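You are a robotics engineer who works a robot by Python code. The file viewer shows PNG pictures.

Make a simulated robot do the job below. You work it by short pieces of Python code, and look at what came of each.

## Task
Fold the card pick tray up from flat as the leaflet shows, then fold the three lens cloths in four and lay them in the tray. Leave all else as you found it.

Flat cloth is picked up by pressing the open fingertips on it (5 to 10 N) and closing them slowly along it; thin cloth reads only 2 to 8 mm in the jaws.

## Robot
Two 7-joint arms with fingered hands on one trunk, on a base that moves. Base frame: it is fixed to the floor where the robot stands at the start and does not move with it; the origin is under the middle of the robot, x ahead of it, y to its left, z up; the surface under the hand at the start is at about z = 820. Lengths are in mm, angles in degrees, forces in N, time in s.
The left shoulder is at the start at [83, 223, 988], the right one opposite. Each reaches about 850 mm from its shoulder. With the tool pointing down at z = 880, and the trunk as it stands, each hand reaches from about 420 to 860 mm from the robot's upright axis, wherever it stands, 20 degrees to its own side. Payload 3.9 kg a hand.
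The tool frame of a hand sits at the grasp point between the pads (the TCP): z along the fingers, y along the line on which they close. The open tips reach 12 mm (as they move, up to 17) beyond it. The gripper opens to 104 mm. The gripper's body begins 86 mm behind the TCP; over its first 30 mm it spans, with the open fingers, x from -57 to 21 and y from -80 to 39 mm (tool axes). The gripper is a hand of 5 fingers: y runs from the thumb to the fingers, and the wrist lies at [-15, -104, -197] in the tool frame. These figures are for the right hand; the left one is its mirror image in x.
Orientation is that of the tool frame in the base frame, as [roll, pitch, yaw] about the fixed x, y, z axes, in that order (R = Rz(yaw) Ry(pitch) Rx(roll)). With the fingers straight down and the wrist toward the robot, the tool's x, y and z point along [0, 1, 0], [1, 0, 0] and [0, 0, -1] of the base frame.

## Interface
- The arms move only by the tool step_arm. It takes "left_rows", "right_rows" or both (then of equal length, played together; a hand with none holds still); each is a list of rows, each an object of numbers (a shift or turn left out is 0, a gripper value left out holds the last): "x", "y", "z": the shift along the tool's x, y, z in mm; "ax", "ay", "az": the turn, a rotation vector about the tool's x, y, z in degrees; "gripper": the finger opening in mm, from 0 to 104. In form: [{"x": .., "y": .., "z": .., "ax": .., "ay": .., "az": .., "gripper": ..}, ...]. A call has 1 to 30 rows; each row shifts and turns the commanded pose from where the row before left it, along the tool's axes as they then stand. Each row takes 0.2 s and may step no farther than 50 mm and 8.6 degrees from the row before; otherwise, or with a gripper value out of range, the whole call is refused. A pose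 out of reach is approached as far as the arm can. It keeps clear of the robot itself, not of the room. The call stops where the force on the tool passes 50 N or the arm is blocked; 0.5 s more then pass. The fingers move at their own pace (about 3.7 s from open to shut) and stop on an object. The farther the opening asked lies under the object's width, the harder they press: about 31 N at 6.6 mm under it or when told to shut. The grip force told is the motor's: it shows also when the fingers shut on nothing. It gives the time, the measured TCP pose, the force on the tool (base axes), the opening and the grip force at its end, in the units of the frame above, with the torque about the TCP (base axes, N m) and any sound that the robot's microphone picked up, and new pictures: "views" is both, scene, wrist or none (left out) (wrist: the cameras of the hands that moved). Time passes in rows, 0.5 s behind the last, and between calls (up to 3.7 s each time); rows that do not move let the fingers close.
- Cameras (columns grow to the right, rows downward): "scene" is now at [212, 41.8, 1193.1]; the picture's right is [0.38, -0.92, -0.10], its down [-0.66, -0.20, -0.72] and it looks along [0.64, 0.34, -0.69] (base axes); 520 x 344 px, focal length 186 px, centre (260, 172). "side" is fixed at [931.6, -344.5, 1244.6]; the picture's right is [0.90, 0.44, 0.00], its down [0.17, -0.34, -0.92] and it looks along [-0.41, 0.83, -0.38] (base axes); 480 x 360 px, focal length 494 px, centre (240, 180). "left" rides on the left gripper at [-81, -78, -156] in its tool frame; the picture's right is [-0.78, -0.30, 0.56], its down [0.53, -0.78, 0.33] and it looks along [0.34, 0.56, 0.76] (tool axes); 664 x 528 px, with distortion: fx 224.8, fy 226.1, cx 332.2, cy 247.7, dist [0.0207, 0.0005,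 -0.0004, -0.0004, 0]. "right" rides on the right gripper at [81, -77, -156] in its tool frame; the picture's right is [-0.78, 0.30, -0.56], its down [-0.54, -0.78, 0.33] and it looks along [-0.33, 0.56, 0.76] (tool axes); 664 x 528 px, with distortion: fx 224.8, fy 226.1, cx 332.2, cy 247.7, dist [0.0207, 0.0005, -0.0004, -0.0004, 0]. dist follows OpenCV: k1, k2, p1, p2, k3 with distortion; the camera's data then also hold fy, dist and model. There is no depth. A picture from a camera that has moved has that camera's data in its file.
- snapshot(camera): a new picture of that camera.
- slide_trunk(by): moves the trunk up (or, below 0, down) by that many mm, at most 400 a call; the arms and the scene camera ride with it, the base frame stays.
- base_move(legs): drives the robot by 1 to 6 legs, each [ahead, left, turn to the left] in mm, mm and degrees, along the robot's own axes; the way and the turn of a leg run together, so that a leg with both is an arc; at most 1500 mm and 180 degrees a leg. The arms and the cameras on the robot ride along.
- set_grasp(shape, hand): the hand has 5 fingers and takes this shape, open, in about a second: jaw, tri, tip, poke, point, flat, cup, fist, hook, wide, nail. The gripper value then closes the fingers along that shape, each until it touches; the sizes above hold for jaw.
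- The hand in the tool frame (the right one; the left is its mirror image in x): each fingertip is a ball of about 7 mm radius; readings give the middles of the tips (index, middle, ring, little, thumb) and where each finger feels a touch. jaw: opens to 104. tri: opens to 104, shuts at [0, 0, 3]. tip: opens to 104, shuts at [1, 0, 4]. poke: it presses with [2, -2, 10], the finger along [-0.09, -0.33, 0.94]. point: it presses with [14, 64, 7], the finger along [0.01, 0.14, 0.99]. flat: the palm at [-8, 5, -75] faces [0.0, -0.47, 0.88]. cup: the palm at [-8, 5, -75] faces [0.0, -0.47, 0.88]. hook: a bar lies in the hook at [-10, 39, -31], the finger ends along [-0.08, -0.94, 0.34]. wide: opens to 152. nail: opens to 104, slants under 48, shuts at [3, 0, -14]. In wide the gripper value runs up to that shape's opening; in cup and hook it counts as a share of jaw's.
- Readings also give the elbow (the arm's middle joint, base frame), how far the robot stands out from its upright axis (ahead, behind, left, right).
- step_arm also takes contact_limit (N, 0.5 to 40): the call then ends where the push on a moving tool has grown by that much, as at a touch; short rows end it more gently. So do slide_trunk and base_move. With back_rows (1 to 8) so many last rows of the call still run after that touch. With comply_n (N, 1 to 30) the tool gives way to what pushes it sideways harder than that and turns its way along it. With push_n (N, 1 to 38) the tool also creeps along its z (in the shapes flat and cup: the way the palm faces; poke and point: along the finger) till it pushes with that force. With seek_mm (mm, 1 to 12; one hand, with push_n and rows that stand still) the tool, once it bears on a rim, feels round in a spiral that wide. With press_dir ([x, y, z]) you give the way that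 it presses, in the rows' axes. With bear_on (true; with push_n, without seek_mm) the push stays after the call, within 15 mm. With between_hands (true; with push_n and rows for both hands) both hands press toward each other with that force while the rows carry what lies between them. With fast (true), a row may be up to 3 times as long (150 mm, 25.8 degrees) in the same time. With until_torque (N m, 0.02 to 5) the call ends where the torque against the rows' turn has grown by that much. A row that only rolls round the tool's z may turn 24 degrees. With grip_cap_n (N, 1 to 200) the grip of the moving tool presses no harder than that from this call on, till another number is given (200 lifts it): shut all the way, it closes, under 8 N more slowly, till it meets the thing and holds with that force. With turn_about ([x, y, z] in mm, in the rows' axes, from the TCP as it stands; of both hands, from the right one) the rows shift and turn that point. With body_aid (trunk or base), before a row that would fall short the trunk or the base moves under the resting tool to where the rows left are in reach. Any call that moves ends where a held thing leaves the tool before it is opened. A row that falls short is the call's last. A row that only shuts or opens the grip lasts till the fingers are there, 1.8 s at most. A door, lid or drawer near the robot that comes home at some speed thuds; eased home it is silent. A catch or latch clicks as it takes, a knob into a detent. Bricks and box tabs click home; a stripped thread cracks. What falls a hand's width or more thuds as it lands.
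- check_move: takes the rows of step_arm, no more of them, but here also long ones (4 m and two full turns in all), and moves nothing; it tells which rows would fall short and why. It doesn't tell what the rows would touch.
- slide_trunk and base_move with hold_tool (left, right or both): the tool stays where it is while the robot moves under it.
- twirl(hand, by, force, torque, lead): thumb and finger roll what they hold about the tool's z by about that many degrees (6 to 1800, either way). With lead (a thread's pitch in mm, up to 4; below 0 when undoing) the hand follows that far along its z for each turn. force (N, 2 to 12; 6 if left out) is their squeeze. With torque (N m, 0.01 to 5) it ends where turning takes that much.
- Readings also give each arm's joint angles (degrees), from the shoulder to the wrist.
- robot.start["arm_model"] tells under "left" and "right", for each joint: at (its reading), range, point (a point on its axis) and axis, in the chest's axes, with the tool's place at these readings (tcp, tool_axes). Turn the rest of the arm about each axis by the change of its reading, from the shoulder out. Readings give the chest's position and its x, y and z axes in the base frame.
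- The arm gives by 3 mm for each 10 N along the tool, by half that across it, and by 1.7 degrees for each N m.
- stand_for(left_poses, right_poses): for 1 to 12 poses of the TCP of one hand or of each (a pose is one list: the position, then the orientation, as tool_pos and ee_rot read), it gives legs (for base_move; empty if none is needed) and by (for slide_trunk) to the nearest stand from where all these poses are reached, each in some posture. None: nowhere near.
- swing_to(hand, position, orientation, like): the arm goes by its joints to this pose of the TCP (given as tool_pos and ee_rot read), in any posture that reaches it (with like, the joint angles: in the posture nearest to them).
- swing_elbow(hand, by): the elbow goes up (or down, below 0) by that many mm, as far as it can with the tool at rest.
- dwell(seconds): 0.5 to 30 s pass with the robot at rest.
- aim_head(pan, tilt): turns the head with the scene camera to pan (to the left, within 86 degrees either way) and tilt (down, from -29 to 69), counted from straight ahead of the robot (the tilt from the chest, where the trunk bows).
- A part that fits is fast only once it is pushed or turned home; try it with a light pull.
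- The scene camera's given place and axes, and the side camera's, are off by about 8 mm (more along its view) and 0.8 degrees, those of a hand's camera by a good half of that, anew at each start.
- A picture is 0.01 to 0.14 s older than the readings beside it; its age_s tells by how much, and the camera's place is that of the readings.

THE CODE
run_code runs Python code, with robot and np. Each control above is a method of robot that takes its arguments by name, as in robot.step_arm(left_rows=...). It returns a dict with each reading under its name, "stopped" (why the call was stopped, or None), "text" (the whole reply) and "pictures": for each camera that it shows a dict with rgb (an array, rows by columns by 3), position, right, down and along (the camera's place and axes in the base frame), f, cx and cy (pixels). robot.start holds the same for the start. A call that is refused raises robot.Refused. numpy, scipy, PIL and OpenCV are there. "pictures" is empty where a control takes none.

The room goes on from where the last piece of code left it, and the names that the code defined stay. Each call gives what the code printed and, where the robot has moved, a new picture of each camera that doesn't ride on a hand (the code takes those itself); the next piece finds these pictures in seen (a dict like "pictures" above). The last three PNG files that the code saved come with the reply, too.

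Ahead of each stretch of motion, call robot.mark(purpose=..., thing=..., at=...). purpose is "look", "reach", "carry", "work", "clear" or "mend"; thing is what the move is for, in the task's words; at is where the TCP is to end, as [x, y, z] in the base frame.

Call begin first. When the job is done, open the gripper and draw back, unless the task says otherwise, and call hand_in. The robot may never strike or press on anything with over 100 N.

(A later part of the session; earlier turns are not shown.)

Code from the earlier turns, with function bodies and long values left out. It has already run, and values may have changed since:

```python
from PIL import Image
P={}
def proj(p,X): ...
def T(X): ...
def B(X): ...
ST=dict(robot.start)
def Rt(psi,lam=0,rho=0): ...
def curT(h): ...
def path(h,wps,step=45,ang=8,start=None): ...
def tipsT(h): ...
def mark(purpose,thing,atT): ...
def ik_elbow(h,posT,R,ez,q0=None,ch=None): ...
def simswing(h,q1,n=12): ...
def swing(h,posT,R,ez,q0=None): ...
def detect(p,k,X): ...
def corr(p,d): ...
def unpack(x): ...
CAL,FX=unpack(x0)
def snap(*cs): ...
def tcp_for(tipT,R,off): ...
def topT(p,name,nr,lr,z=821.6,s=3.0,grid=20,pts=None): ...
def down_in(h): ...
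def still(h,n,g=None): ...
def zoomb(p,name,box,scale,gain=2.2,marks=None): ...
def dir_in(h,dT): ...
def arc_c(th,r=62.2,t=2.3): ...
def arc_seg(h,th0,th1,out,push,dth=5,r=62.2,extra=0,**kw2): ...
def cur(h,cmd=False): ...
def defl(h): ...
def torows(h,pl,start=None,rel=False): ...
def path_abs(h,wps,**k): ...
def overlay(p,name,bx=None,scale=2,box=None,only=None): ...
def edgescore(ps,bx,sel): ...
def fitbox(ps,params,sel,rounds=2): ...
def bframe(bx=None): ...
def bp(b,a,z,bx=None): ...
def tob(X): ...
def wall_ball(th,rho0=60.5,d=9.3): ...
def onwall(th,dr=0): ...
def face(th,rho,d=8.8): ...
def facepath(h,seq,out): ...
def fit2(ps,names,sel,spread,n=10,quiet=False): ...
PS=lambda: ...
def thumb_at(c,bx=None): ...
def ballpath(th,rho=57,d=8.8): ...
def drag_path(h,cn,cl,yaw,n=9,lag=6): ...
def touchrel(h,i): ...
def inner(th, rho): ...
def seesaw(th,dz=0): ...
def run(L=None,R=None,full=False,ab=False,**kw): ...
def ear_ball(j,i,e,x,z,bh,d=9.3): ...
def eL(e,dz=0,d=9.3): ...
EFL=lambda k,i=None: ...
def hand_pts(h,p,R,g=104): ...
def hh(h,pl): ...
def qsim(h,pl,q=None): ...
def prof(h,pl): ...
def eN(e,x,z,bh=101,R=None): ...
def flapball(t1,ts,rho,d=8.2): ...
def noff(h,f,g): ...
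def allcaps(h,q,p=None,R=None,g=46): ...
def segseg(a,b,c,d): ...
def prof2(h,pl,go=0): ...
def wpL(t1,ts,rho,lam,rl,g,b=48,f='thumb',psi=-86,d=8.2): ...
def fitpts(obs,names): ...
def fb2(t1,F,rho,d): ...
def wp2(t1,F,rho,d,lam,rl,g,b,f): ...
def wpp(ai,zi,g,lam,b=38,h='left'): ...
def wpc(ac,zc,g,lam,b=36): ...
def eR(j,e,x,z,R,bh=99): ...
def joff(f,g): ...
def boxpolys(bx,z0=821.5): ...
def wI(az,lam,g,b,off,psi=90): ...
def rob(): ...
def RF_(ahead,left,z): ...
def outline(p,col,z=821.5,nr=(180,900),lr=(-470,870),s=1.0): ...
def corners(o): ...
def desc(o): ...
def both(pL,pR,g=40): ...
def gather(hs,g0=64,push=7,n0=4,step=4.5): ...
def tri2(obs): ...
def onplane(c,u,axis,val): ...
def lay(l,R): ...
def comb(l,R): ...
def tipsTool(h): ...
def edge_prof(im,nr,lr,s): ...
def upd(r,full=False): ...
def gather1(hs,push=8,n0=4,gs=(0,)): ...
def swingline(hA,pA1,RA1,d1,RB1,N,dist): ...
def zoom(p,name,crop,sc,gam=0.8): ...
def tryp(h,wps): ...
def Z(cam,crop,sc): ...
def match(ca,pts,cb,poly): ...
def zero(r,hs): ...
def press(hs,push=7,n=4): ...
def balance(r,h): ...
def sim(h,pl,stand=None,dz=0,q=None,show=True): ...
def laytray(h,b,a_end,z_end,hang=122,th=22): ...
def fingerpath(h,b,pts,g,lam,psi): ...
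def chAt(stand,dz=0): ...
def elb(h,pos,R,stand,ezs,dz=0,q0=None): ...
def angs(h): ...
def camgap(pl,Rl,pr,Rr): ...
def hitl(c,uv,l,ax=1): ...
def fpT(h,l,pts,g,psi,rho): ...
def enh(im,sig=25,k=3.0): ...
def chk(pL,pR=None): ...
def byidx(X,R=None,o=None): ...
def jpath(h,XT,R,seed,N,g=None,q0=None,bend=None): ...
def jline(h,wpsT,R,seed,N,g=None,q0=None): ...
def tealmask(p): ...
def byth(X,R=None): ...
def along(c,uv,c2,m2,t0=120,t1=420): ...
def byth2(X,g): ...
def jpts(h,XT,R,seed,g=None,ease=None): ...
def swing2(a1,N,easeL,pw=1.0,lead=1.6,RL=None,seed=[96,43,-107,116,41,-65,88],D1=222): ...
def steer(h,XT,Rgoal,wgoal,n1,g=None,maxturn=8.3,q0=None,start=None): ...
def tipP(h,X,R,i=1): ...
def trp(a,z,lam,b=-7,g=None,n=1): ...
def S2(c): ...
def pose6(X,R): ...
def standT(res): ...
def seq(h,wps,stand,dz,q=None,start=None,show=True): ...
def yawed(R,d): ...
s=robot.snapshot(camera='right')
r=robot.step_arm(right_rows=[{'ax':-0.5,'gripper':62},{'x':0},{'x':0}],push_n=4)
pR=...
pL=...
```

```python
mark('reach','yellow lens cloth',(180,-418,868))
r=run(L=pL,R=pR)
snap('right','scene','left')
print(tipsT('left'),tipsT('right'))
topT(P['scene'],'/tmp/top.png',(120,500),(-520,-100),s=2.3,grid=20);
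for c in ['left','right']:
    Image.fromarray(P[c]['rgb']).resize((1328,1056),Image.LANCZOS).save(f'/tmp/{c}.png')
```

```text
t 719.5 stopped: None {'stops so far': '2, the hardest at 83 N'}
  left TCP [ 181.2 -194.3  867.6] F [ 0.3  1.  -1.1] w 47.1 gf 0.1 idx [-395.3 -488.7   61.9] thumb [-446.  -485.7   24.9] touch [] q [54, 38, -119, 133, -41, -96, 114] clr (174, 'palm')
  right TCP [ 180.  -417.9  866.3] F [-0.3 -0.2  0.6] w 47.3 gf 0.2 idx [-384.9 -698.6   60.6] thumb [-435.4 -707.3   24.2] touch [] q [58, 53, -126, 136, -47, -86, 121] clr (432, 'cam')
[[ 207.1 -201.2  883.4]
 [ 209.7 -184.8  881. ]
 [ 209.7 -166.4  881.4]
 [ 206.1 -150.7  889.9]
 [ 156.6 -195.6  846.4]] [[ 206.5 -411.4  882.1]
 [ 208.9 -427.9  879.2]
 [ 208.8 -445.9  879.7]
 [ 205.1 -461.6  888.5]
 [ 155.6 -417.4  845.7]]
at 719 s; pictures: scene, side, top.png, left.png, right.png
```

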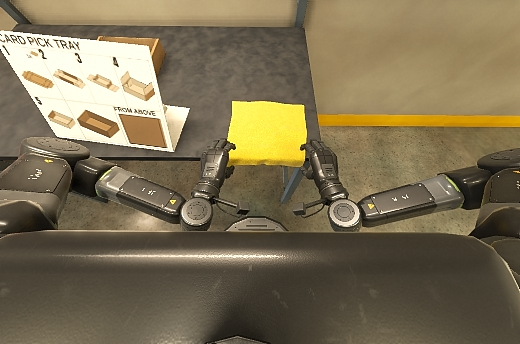

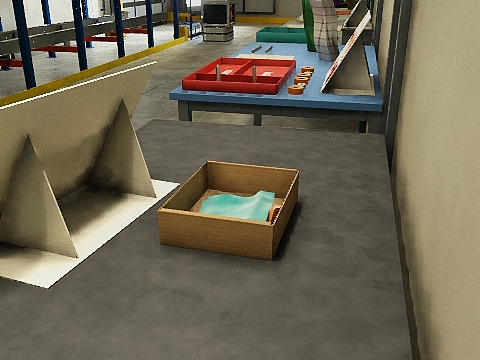

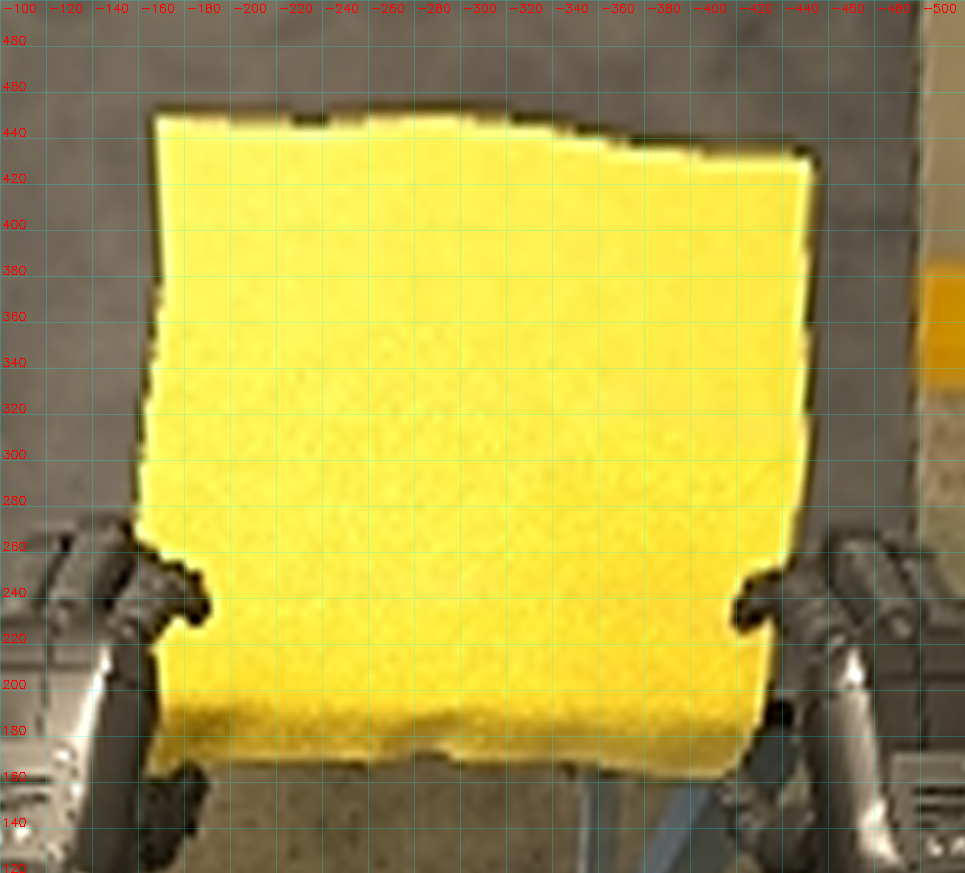

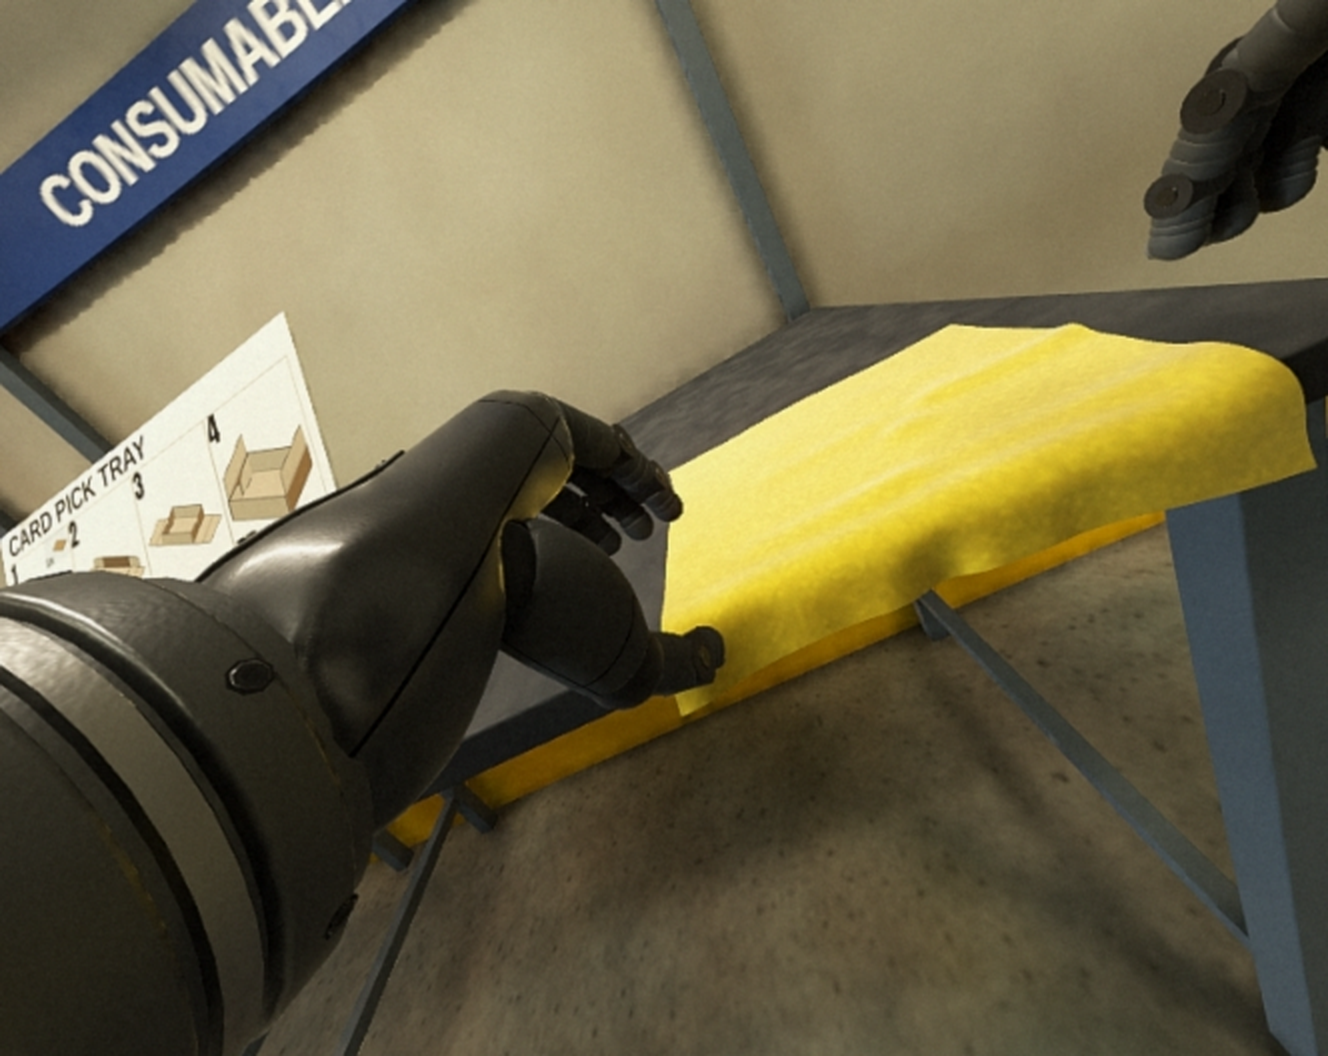

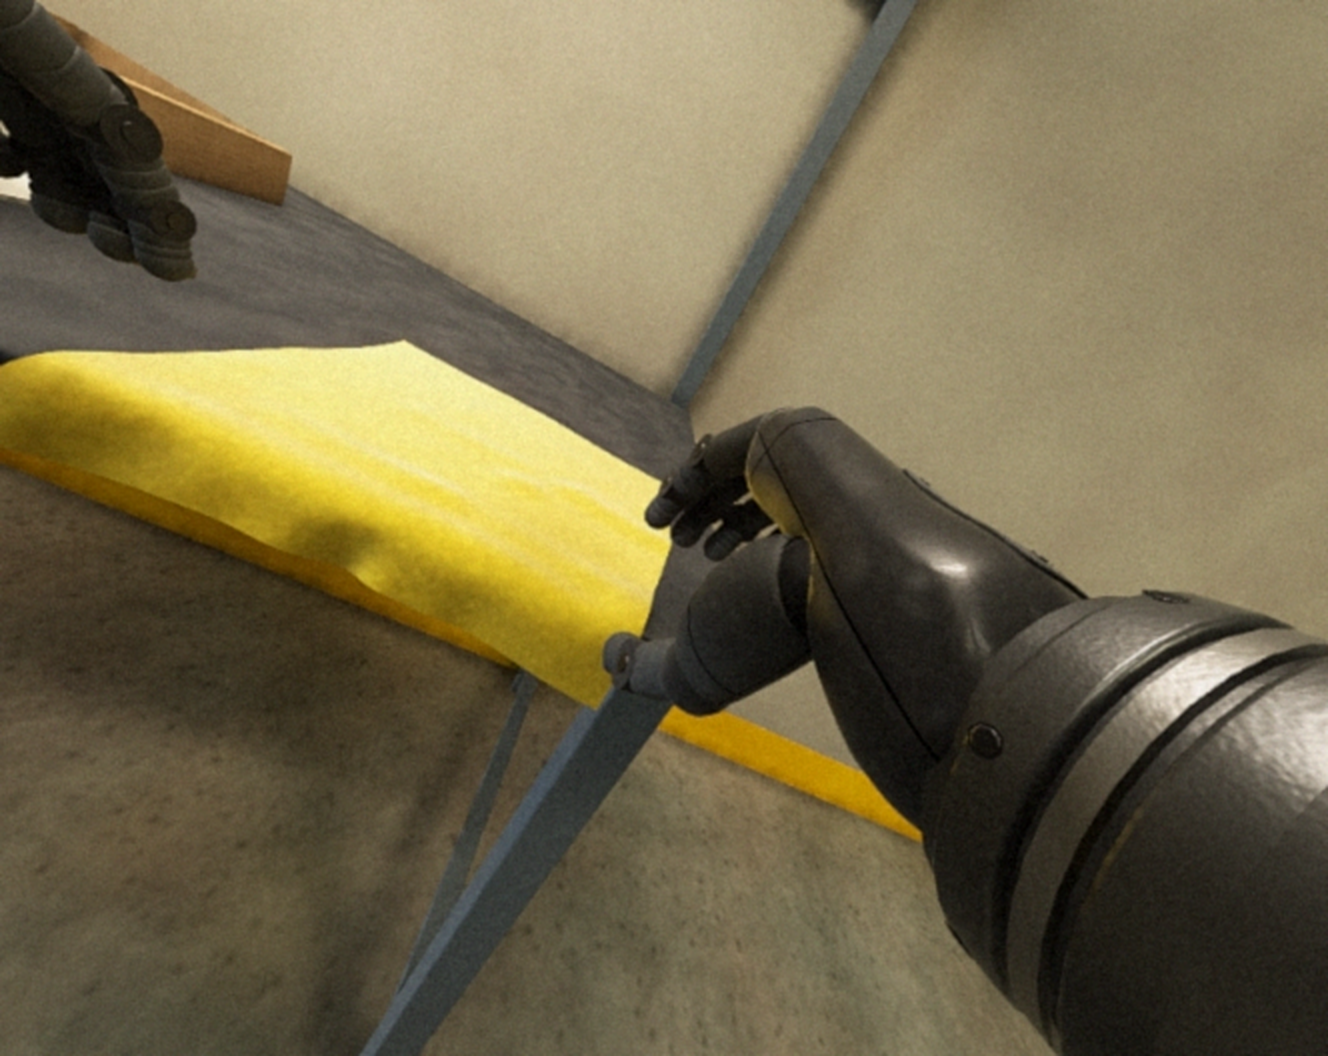

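```python
zl=S2('left'); zr=S2('right')
def sc_uv(n,l): return ('scene',tuple(proj(P['scene'],B([n,l,821.6])[None])[0]))
print('R corner',tri2([zl(1316,466),zr(599,708)]),tri2([zl(1316,466),sc_uv(162,-417)]))
print('L corner',tri2([zl(681,716),sc_uv(165,-165)]))
print('mid',tri2([zl(945,577),zr(362,582)]))
for c,uv in [('left',(1316,466)),('left',(1307,410)),('left',(1297,378)),('left',(1265,352)),('left',(1220,342))]:
    print(uv,[np.round(hitl(c,(uv[0]/2-.5,uv[1]/2-.5),l),1) for l in (-425,-432)])
for uv in [(681,716),(676,690),(663,630)]:
    print(uv,[np.round(hitl('left',(uv[0]/2-.5,uv[1]/2-.5),l),1) for l in (-165,-172)])
zoom(P['left'],'/tmp/l1.png',(180,270,420,430),5,0.6); zoom(P['left'],'/tmp/l2.png',(520,130,664,280),6,0.7); zoom(P['right'],'/tmp/r1.png',(230,250,390,390),6,0.6)
```

```text
R corner (array([ 192.8, -436. ,  776.5]), [0.7, 0.7]) (array([ 180. , -424.8,  787.6]), [2.9, 2.9])
L corner (array([ 173. , -163.3,  805.6]), [1.2, 1.2])
mid (array([ 209.7, -301.9,  779.5]), [3.1, 3.1])
(1316, 466) [array([ 183.8, -425. ,  786.9]), array([ 189.9, -432. ,  780.6])]
(1307, 410) [array([ 185.7, -425. ,  810.5]), array([ 191.8, -432. ,  805.1])]
(1297, 378) [array([ 188. , -425. ,  823.1]), array([ 194.2, -432. ,  818.1])]
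(1265, 352) [array([ 196.4, -425. ,  832.6]), array([ 203., -432.,  828.])]
(1220, 342) [array([ 210. , -425. ,  835.8]), array([ 217. , -432. ,  831.4])]
(681, 716) [array([ 172.2, -165. ,  807. ]), array([ 157.9, -172. ,  821.3])]
(676, 690) [array([ 184. , -165. ,  810.6]), array([ 168.5, -172. ,  824.6])]
(663, 630) [array([ 214.4, -165. ,  822.1]), array([ 195.9, -172. ,  834.9])]
at 719 s; pictures: l1.png, l2.png, r1.png
```

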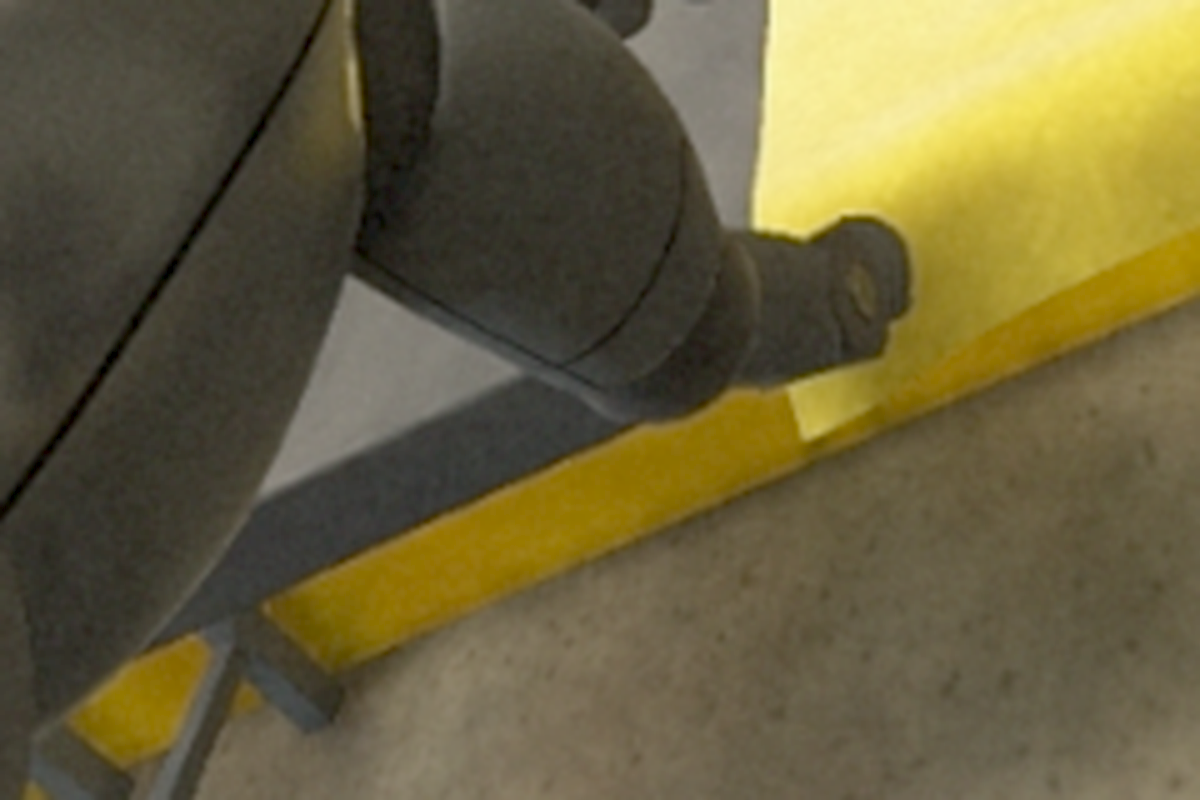

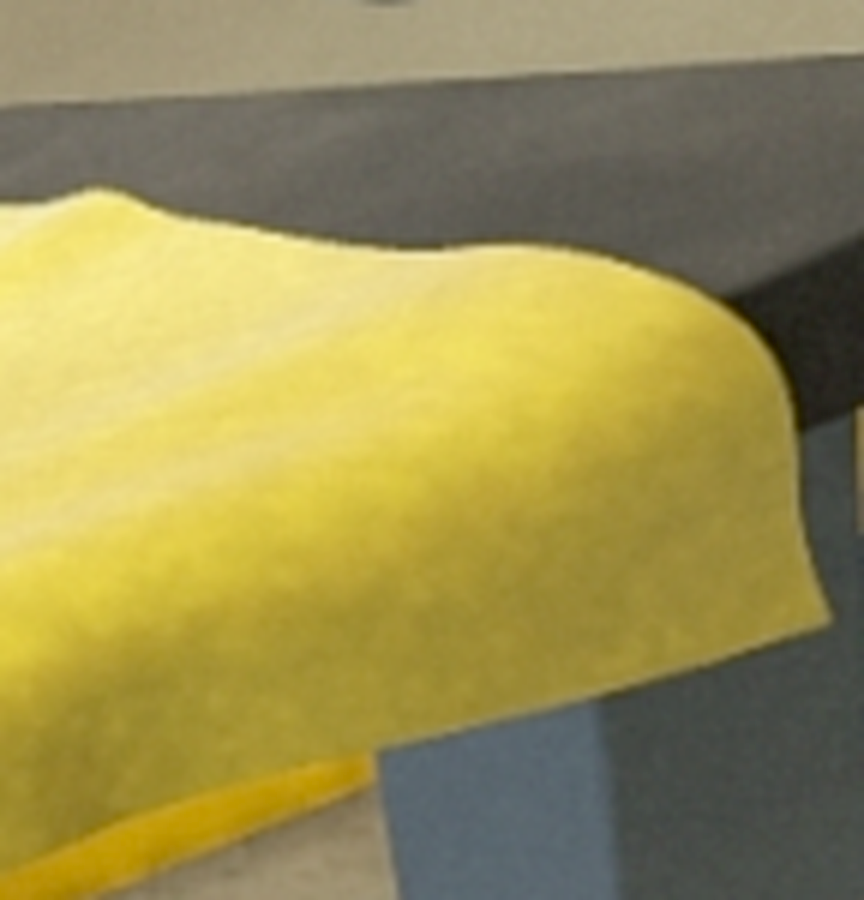

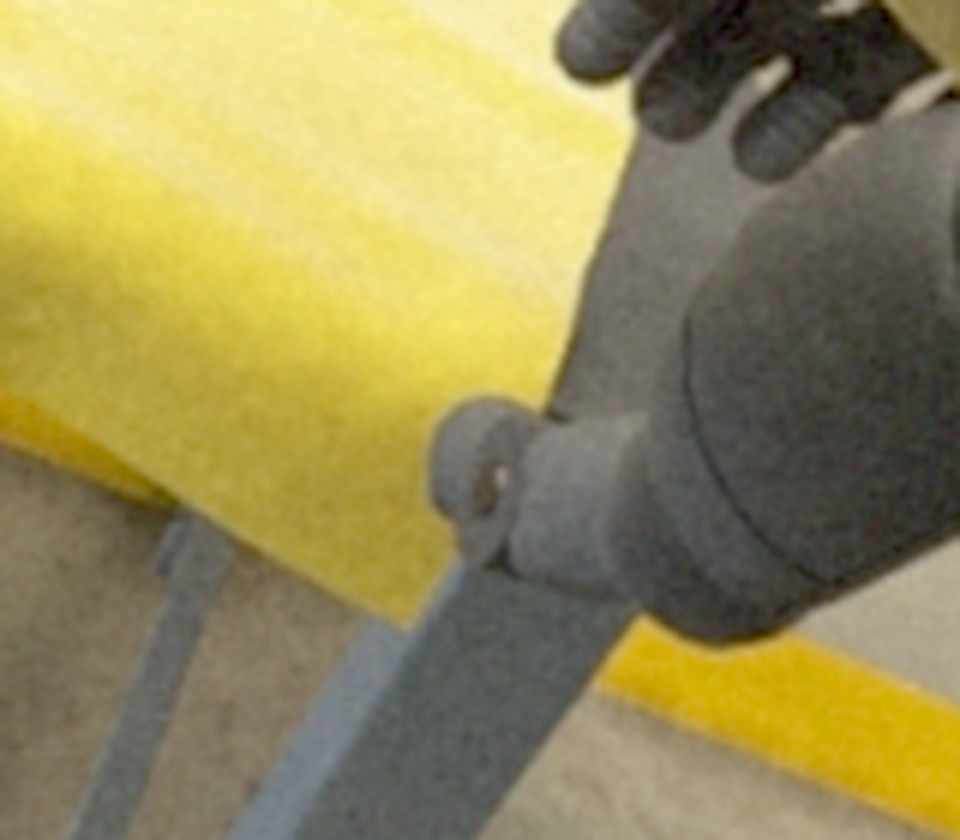

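```python
def thp(h,X,R,g=None,n=1): return (T(tipP(h,X,R,4)),R,g,n)
Rr=Rt(0,24,12)
pR=path('right',[thp('right',(240,-421,862),Rt(0,30,12),None,2),thp('right',(325,-425,848),Rr,None,2),thp('right',(338,-425,832.5),Rr,None,2)])
pR+=[pR[-1]]
prof('right',pR); ok=chk(None,pR)
if ok:
    mark('mend','yellow lens cloth',T(pR[-1][0]))
    r=run(R=pR,grip_cap_n=200); zero(r,['right']); print(tipsT('right')[4])
    p0,R0=cur('right'); dn=(R0.T@[0,0,-1.]).tolist()
    pl=[(p0,R0,None)]*3+[(p0+B([27*t,6*t,0]),R0,None) for t in (.2,.5,.8,1.)]
    r=run(R=pl,push_n=4,press_dir=dn); print(tipsT('right')[4])
    snap('right','scene','left')
    topT(P['scene'],'/tmp/top.png',(120,500),(-520,-100),s=2.3,grid=20);
    for c in ['left','right']:
        Image.fromarray(P[c]['rgb']).resize((1328,1056),Image.LANCZOS).save(f'/tmp/{c}.png')
```

```text
414c 398c 382c 370c 368c 367c 367c [76, 47, -116, 109, -11, -52, 120]
ok
t 721.3 stopped: None {'stops so far': '2, the hardest at 83 N'}
  right TCP [ 366.3 -425.2  847.3] F [-0.4  0.2  0.5] w 47.3 gf 0.1 idx [-195.7 -695.9   35.6] thumb [-252.8 -705.    10.9] touch [] q [74, 48, -112, 109, -10, -51, 117] clr (367, 'cam')
[ 338.  -424.7  832.4]
t 723.3 stopped: None {'stops so far': '2, the hardest at 83 N'}
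  right TCP [ 392.8 -418.9  844.7] F [-1.1  0.5  4.6] w 47.8 gf 0.1 idx [-169.5 -688.1   32.9] thumb [-224.9 -697.2    8.3] touch [] q [74, 45, -111, 103, -8, -48, 116] clr (356, 'cam')
[ 366.3 -418.4  829.8]
at 723 s; pictures: scene, side, top.png, left.png, right.png
```

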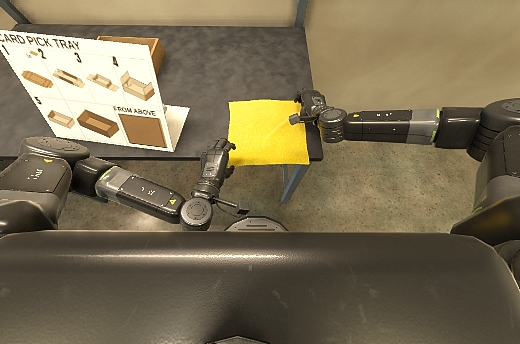

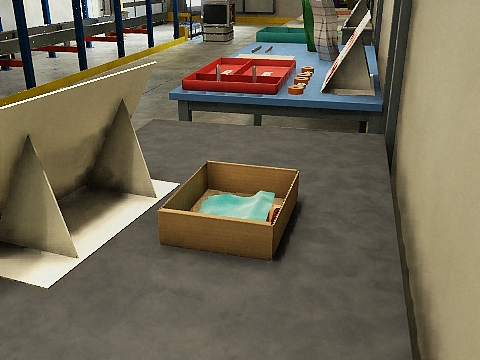

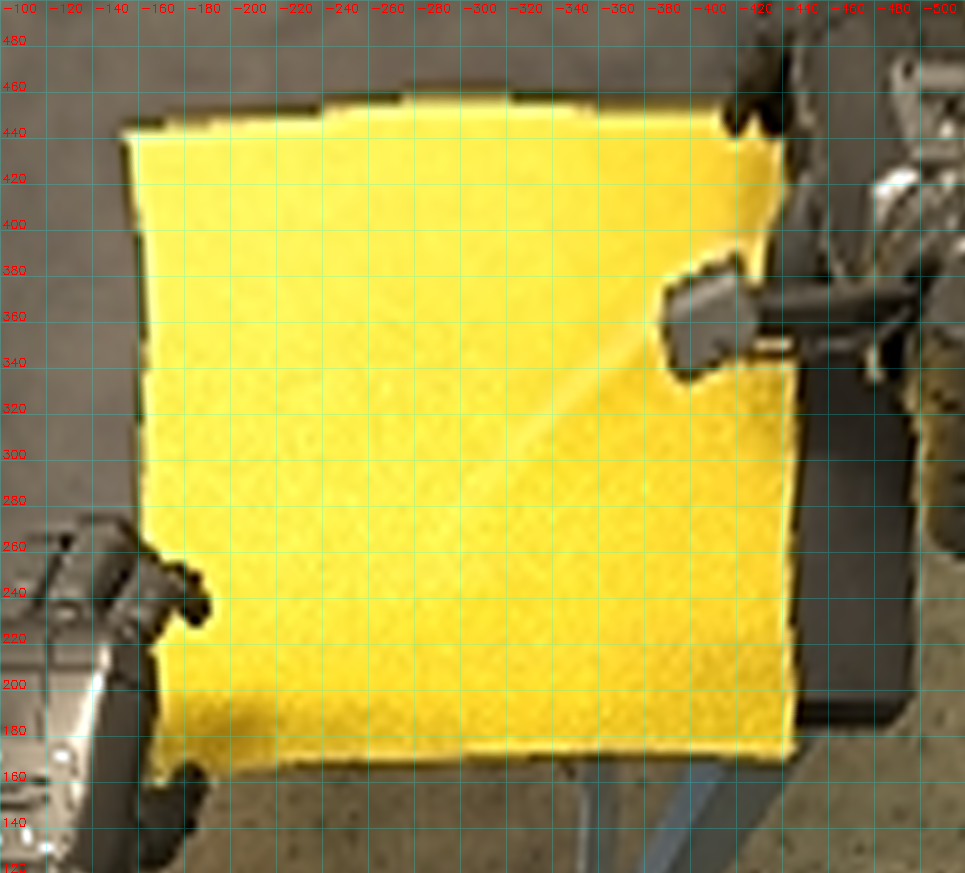

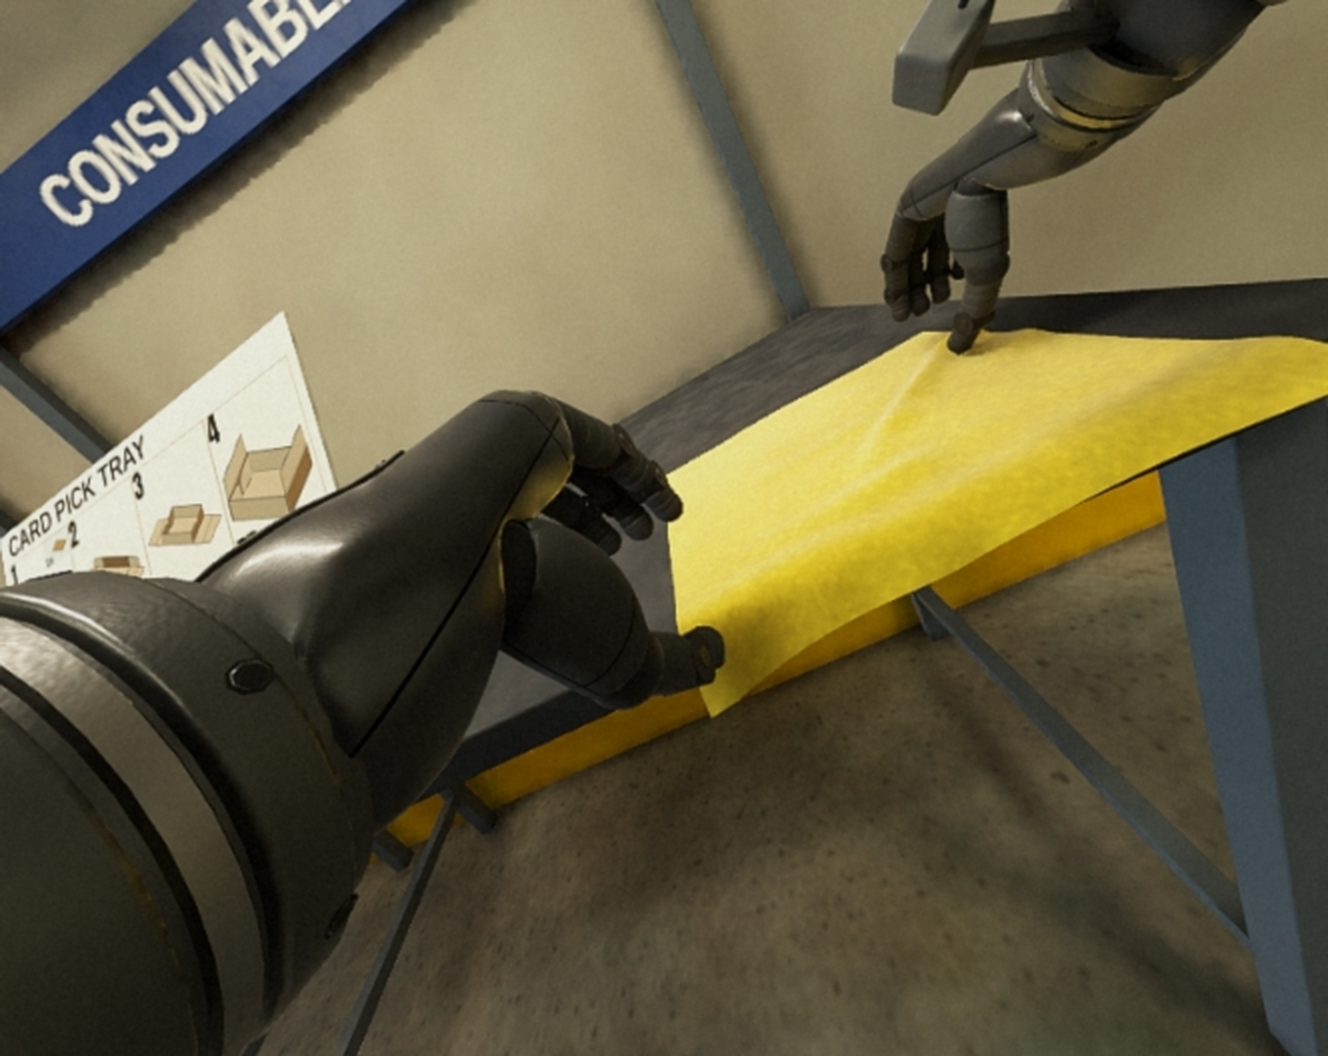

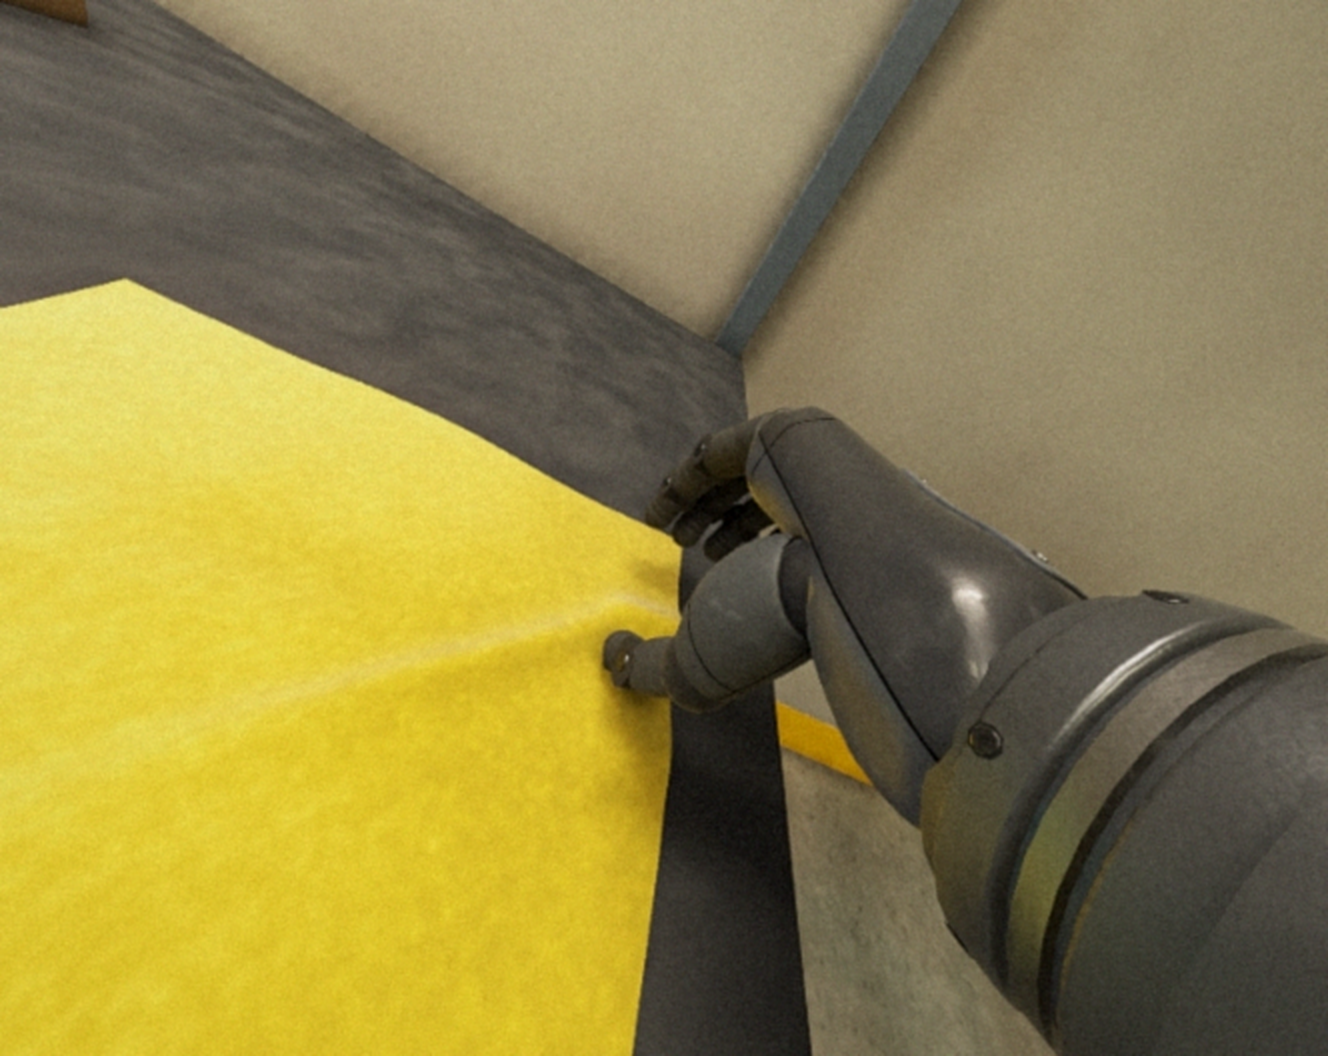

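```python
RL=Rt(0,48,-12); RR=Rt(0,48,12)
pR=path('right',[thp('right',(365,-419,848),Rt(0,25,12)),thp('right',(240,-424,862),Rt(0,36,12),None,3),thp('right',(165,-426,846),Rt(0,44,12),None,2),thp('right',(152,-427,822),Rt(0,47,12)),thp('right',(154,-427,798),RR)])
pL0=path('left',[thp('left',(150,-192,830),Rt(0,42,-12),None,2),thp('left',(152,-188,786),RL,None,3)])
pL=[(cur('left')[0],cur('left')[1],None)]*(len(pR)-len(pL0))+pL0
prof('left',pL); prof('right',pR); both(pL,pR); ok=chk(pL,pR)
```

```text
174p 174p 174p 175p 175p 171p 168p 165p [45, 34, -125, 116, -59, -100, 122]
357c 369c 385c 404c 420c 438c 440c 436c [44, 50, -123, 121, -67, -90, 127]
hands (80, 'cam-cam')
ok
at 723 s; pictures: scene, side
```

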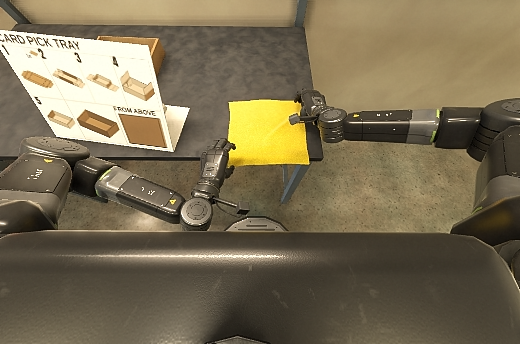

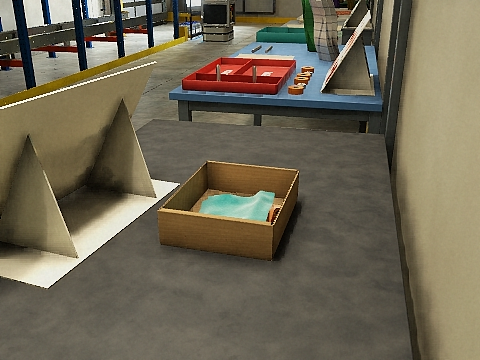

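```python
def thg(X,R,g,n=1): return (T(B(X)-R@np.array([0,-(g/2+7.5),2.8])),R,g,n)
pR=path('right',[thg((365,-419,848),Rt(0,25,12),48),thg((240,-424,862),Rt(0,36,12),56,3),thg((165,-426,846),Rt(0,44,12),56,2),thg((152,-427,822),Rt(0,47,12),56),thg((154,-427,796),RR,56)])
pL0=path('left',[thg((150,-192,830),Rt(0,42,-12),60,2),thg((152,-188,784),RL,60,3)])
pL=[(cur('left')[0],cur('left')[1],None)]*(len(pR)-len(pL0))+pL0
ok=chk(pL,pR)
if ok:
    mark('reach','yellow lens cloth',T(pR[-1][0]))
    r=run(L=pL,R=pR); print(tipsT('left'),tipsT('right'))
    snap('right','scene','left')
    topT(P['scene'],'/tmp/top.png',(120,500),(-520,-100),s=2.3,grid=20);
    for c in ['left','right']:
        zoom(P[c],f'/tmp/{c}.png',(0,0,664,528),2,0.75)
```

```text
ok
t 725.4 stopped: None {'stops so far': '2, the hardest at 83 N'}
  left TCP [ 173.9 -187.3  814.3] F [-0.1  0.6 -0.8] w 59.3 gf 0.0 idx [-402.5 -482.1   17.5] thumb [-451.9 -477.2  -37.1] touch [] q [40, 36, -119, 116, -62, -95, 120] clr (164, 'palm')
  right TCP [ 175.4 -427.3  821.4] F [-0.2 -0.1  0.7] w 55.4 gf 0.0 idx [-389.9 -708.7   24.2] thumb [-437.2 -717.   -29.1] touch [] q [44, 50, -123, 120, -67, -90, 128] clr (434, 'cam')
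[[ 200.2 -194.3  839. ]
 [ 203.4 -177.1  838.2]
 [ 203.  -158.9  837.8]
 [ 198.8 -142.8  846. ]
 [ 151.1 -186.8  784.4]] [[ 200.9 -421.2  845.7]
 [ 202.4 -438.   844.2]
 [ 202.5 -455.3  843.4]
 [ 197.3 -471.3  850.4]
 [ 153.3 -427.   792.4]]
at 725 s; pictures: scene, side, top.png, left.png, right.png
```

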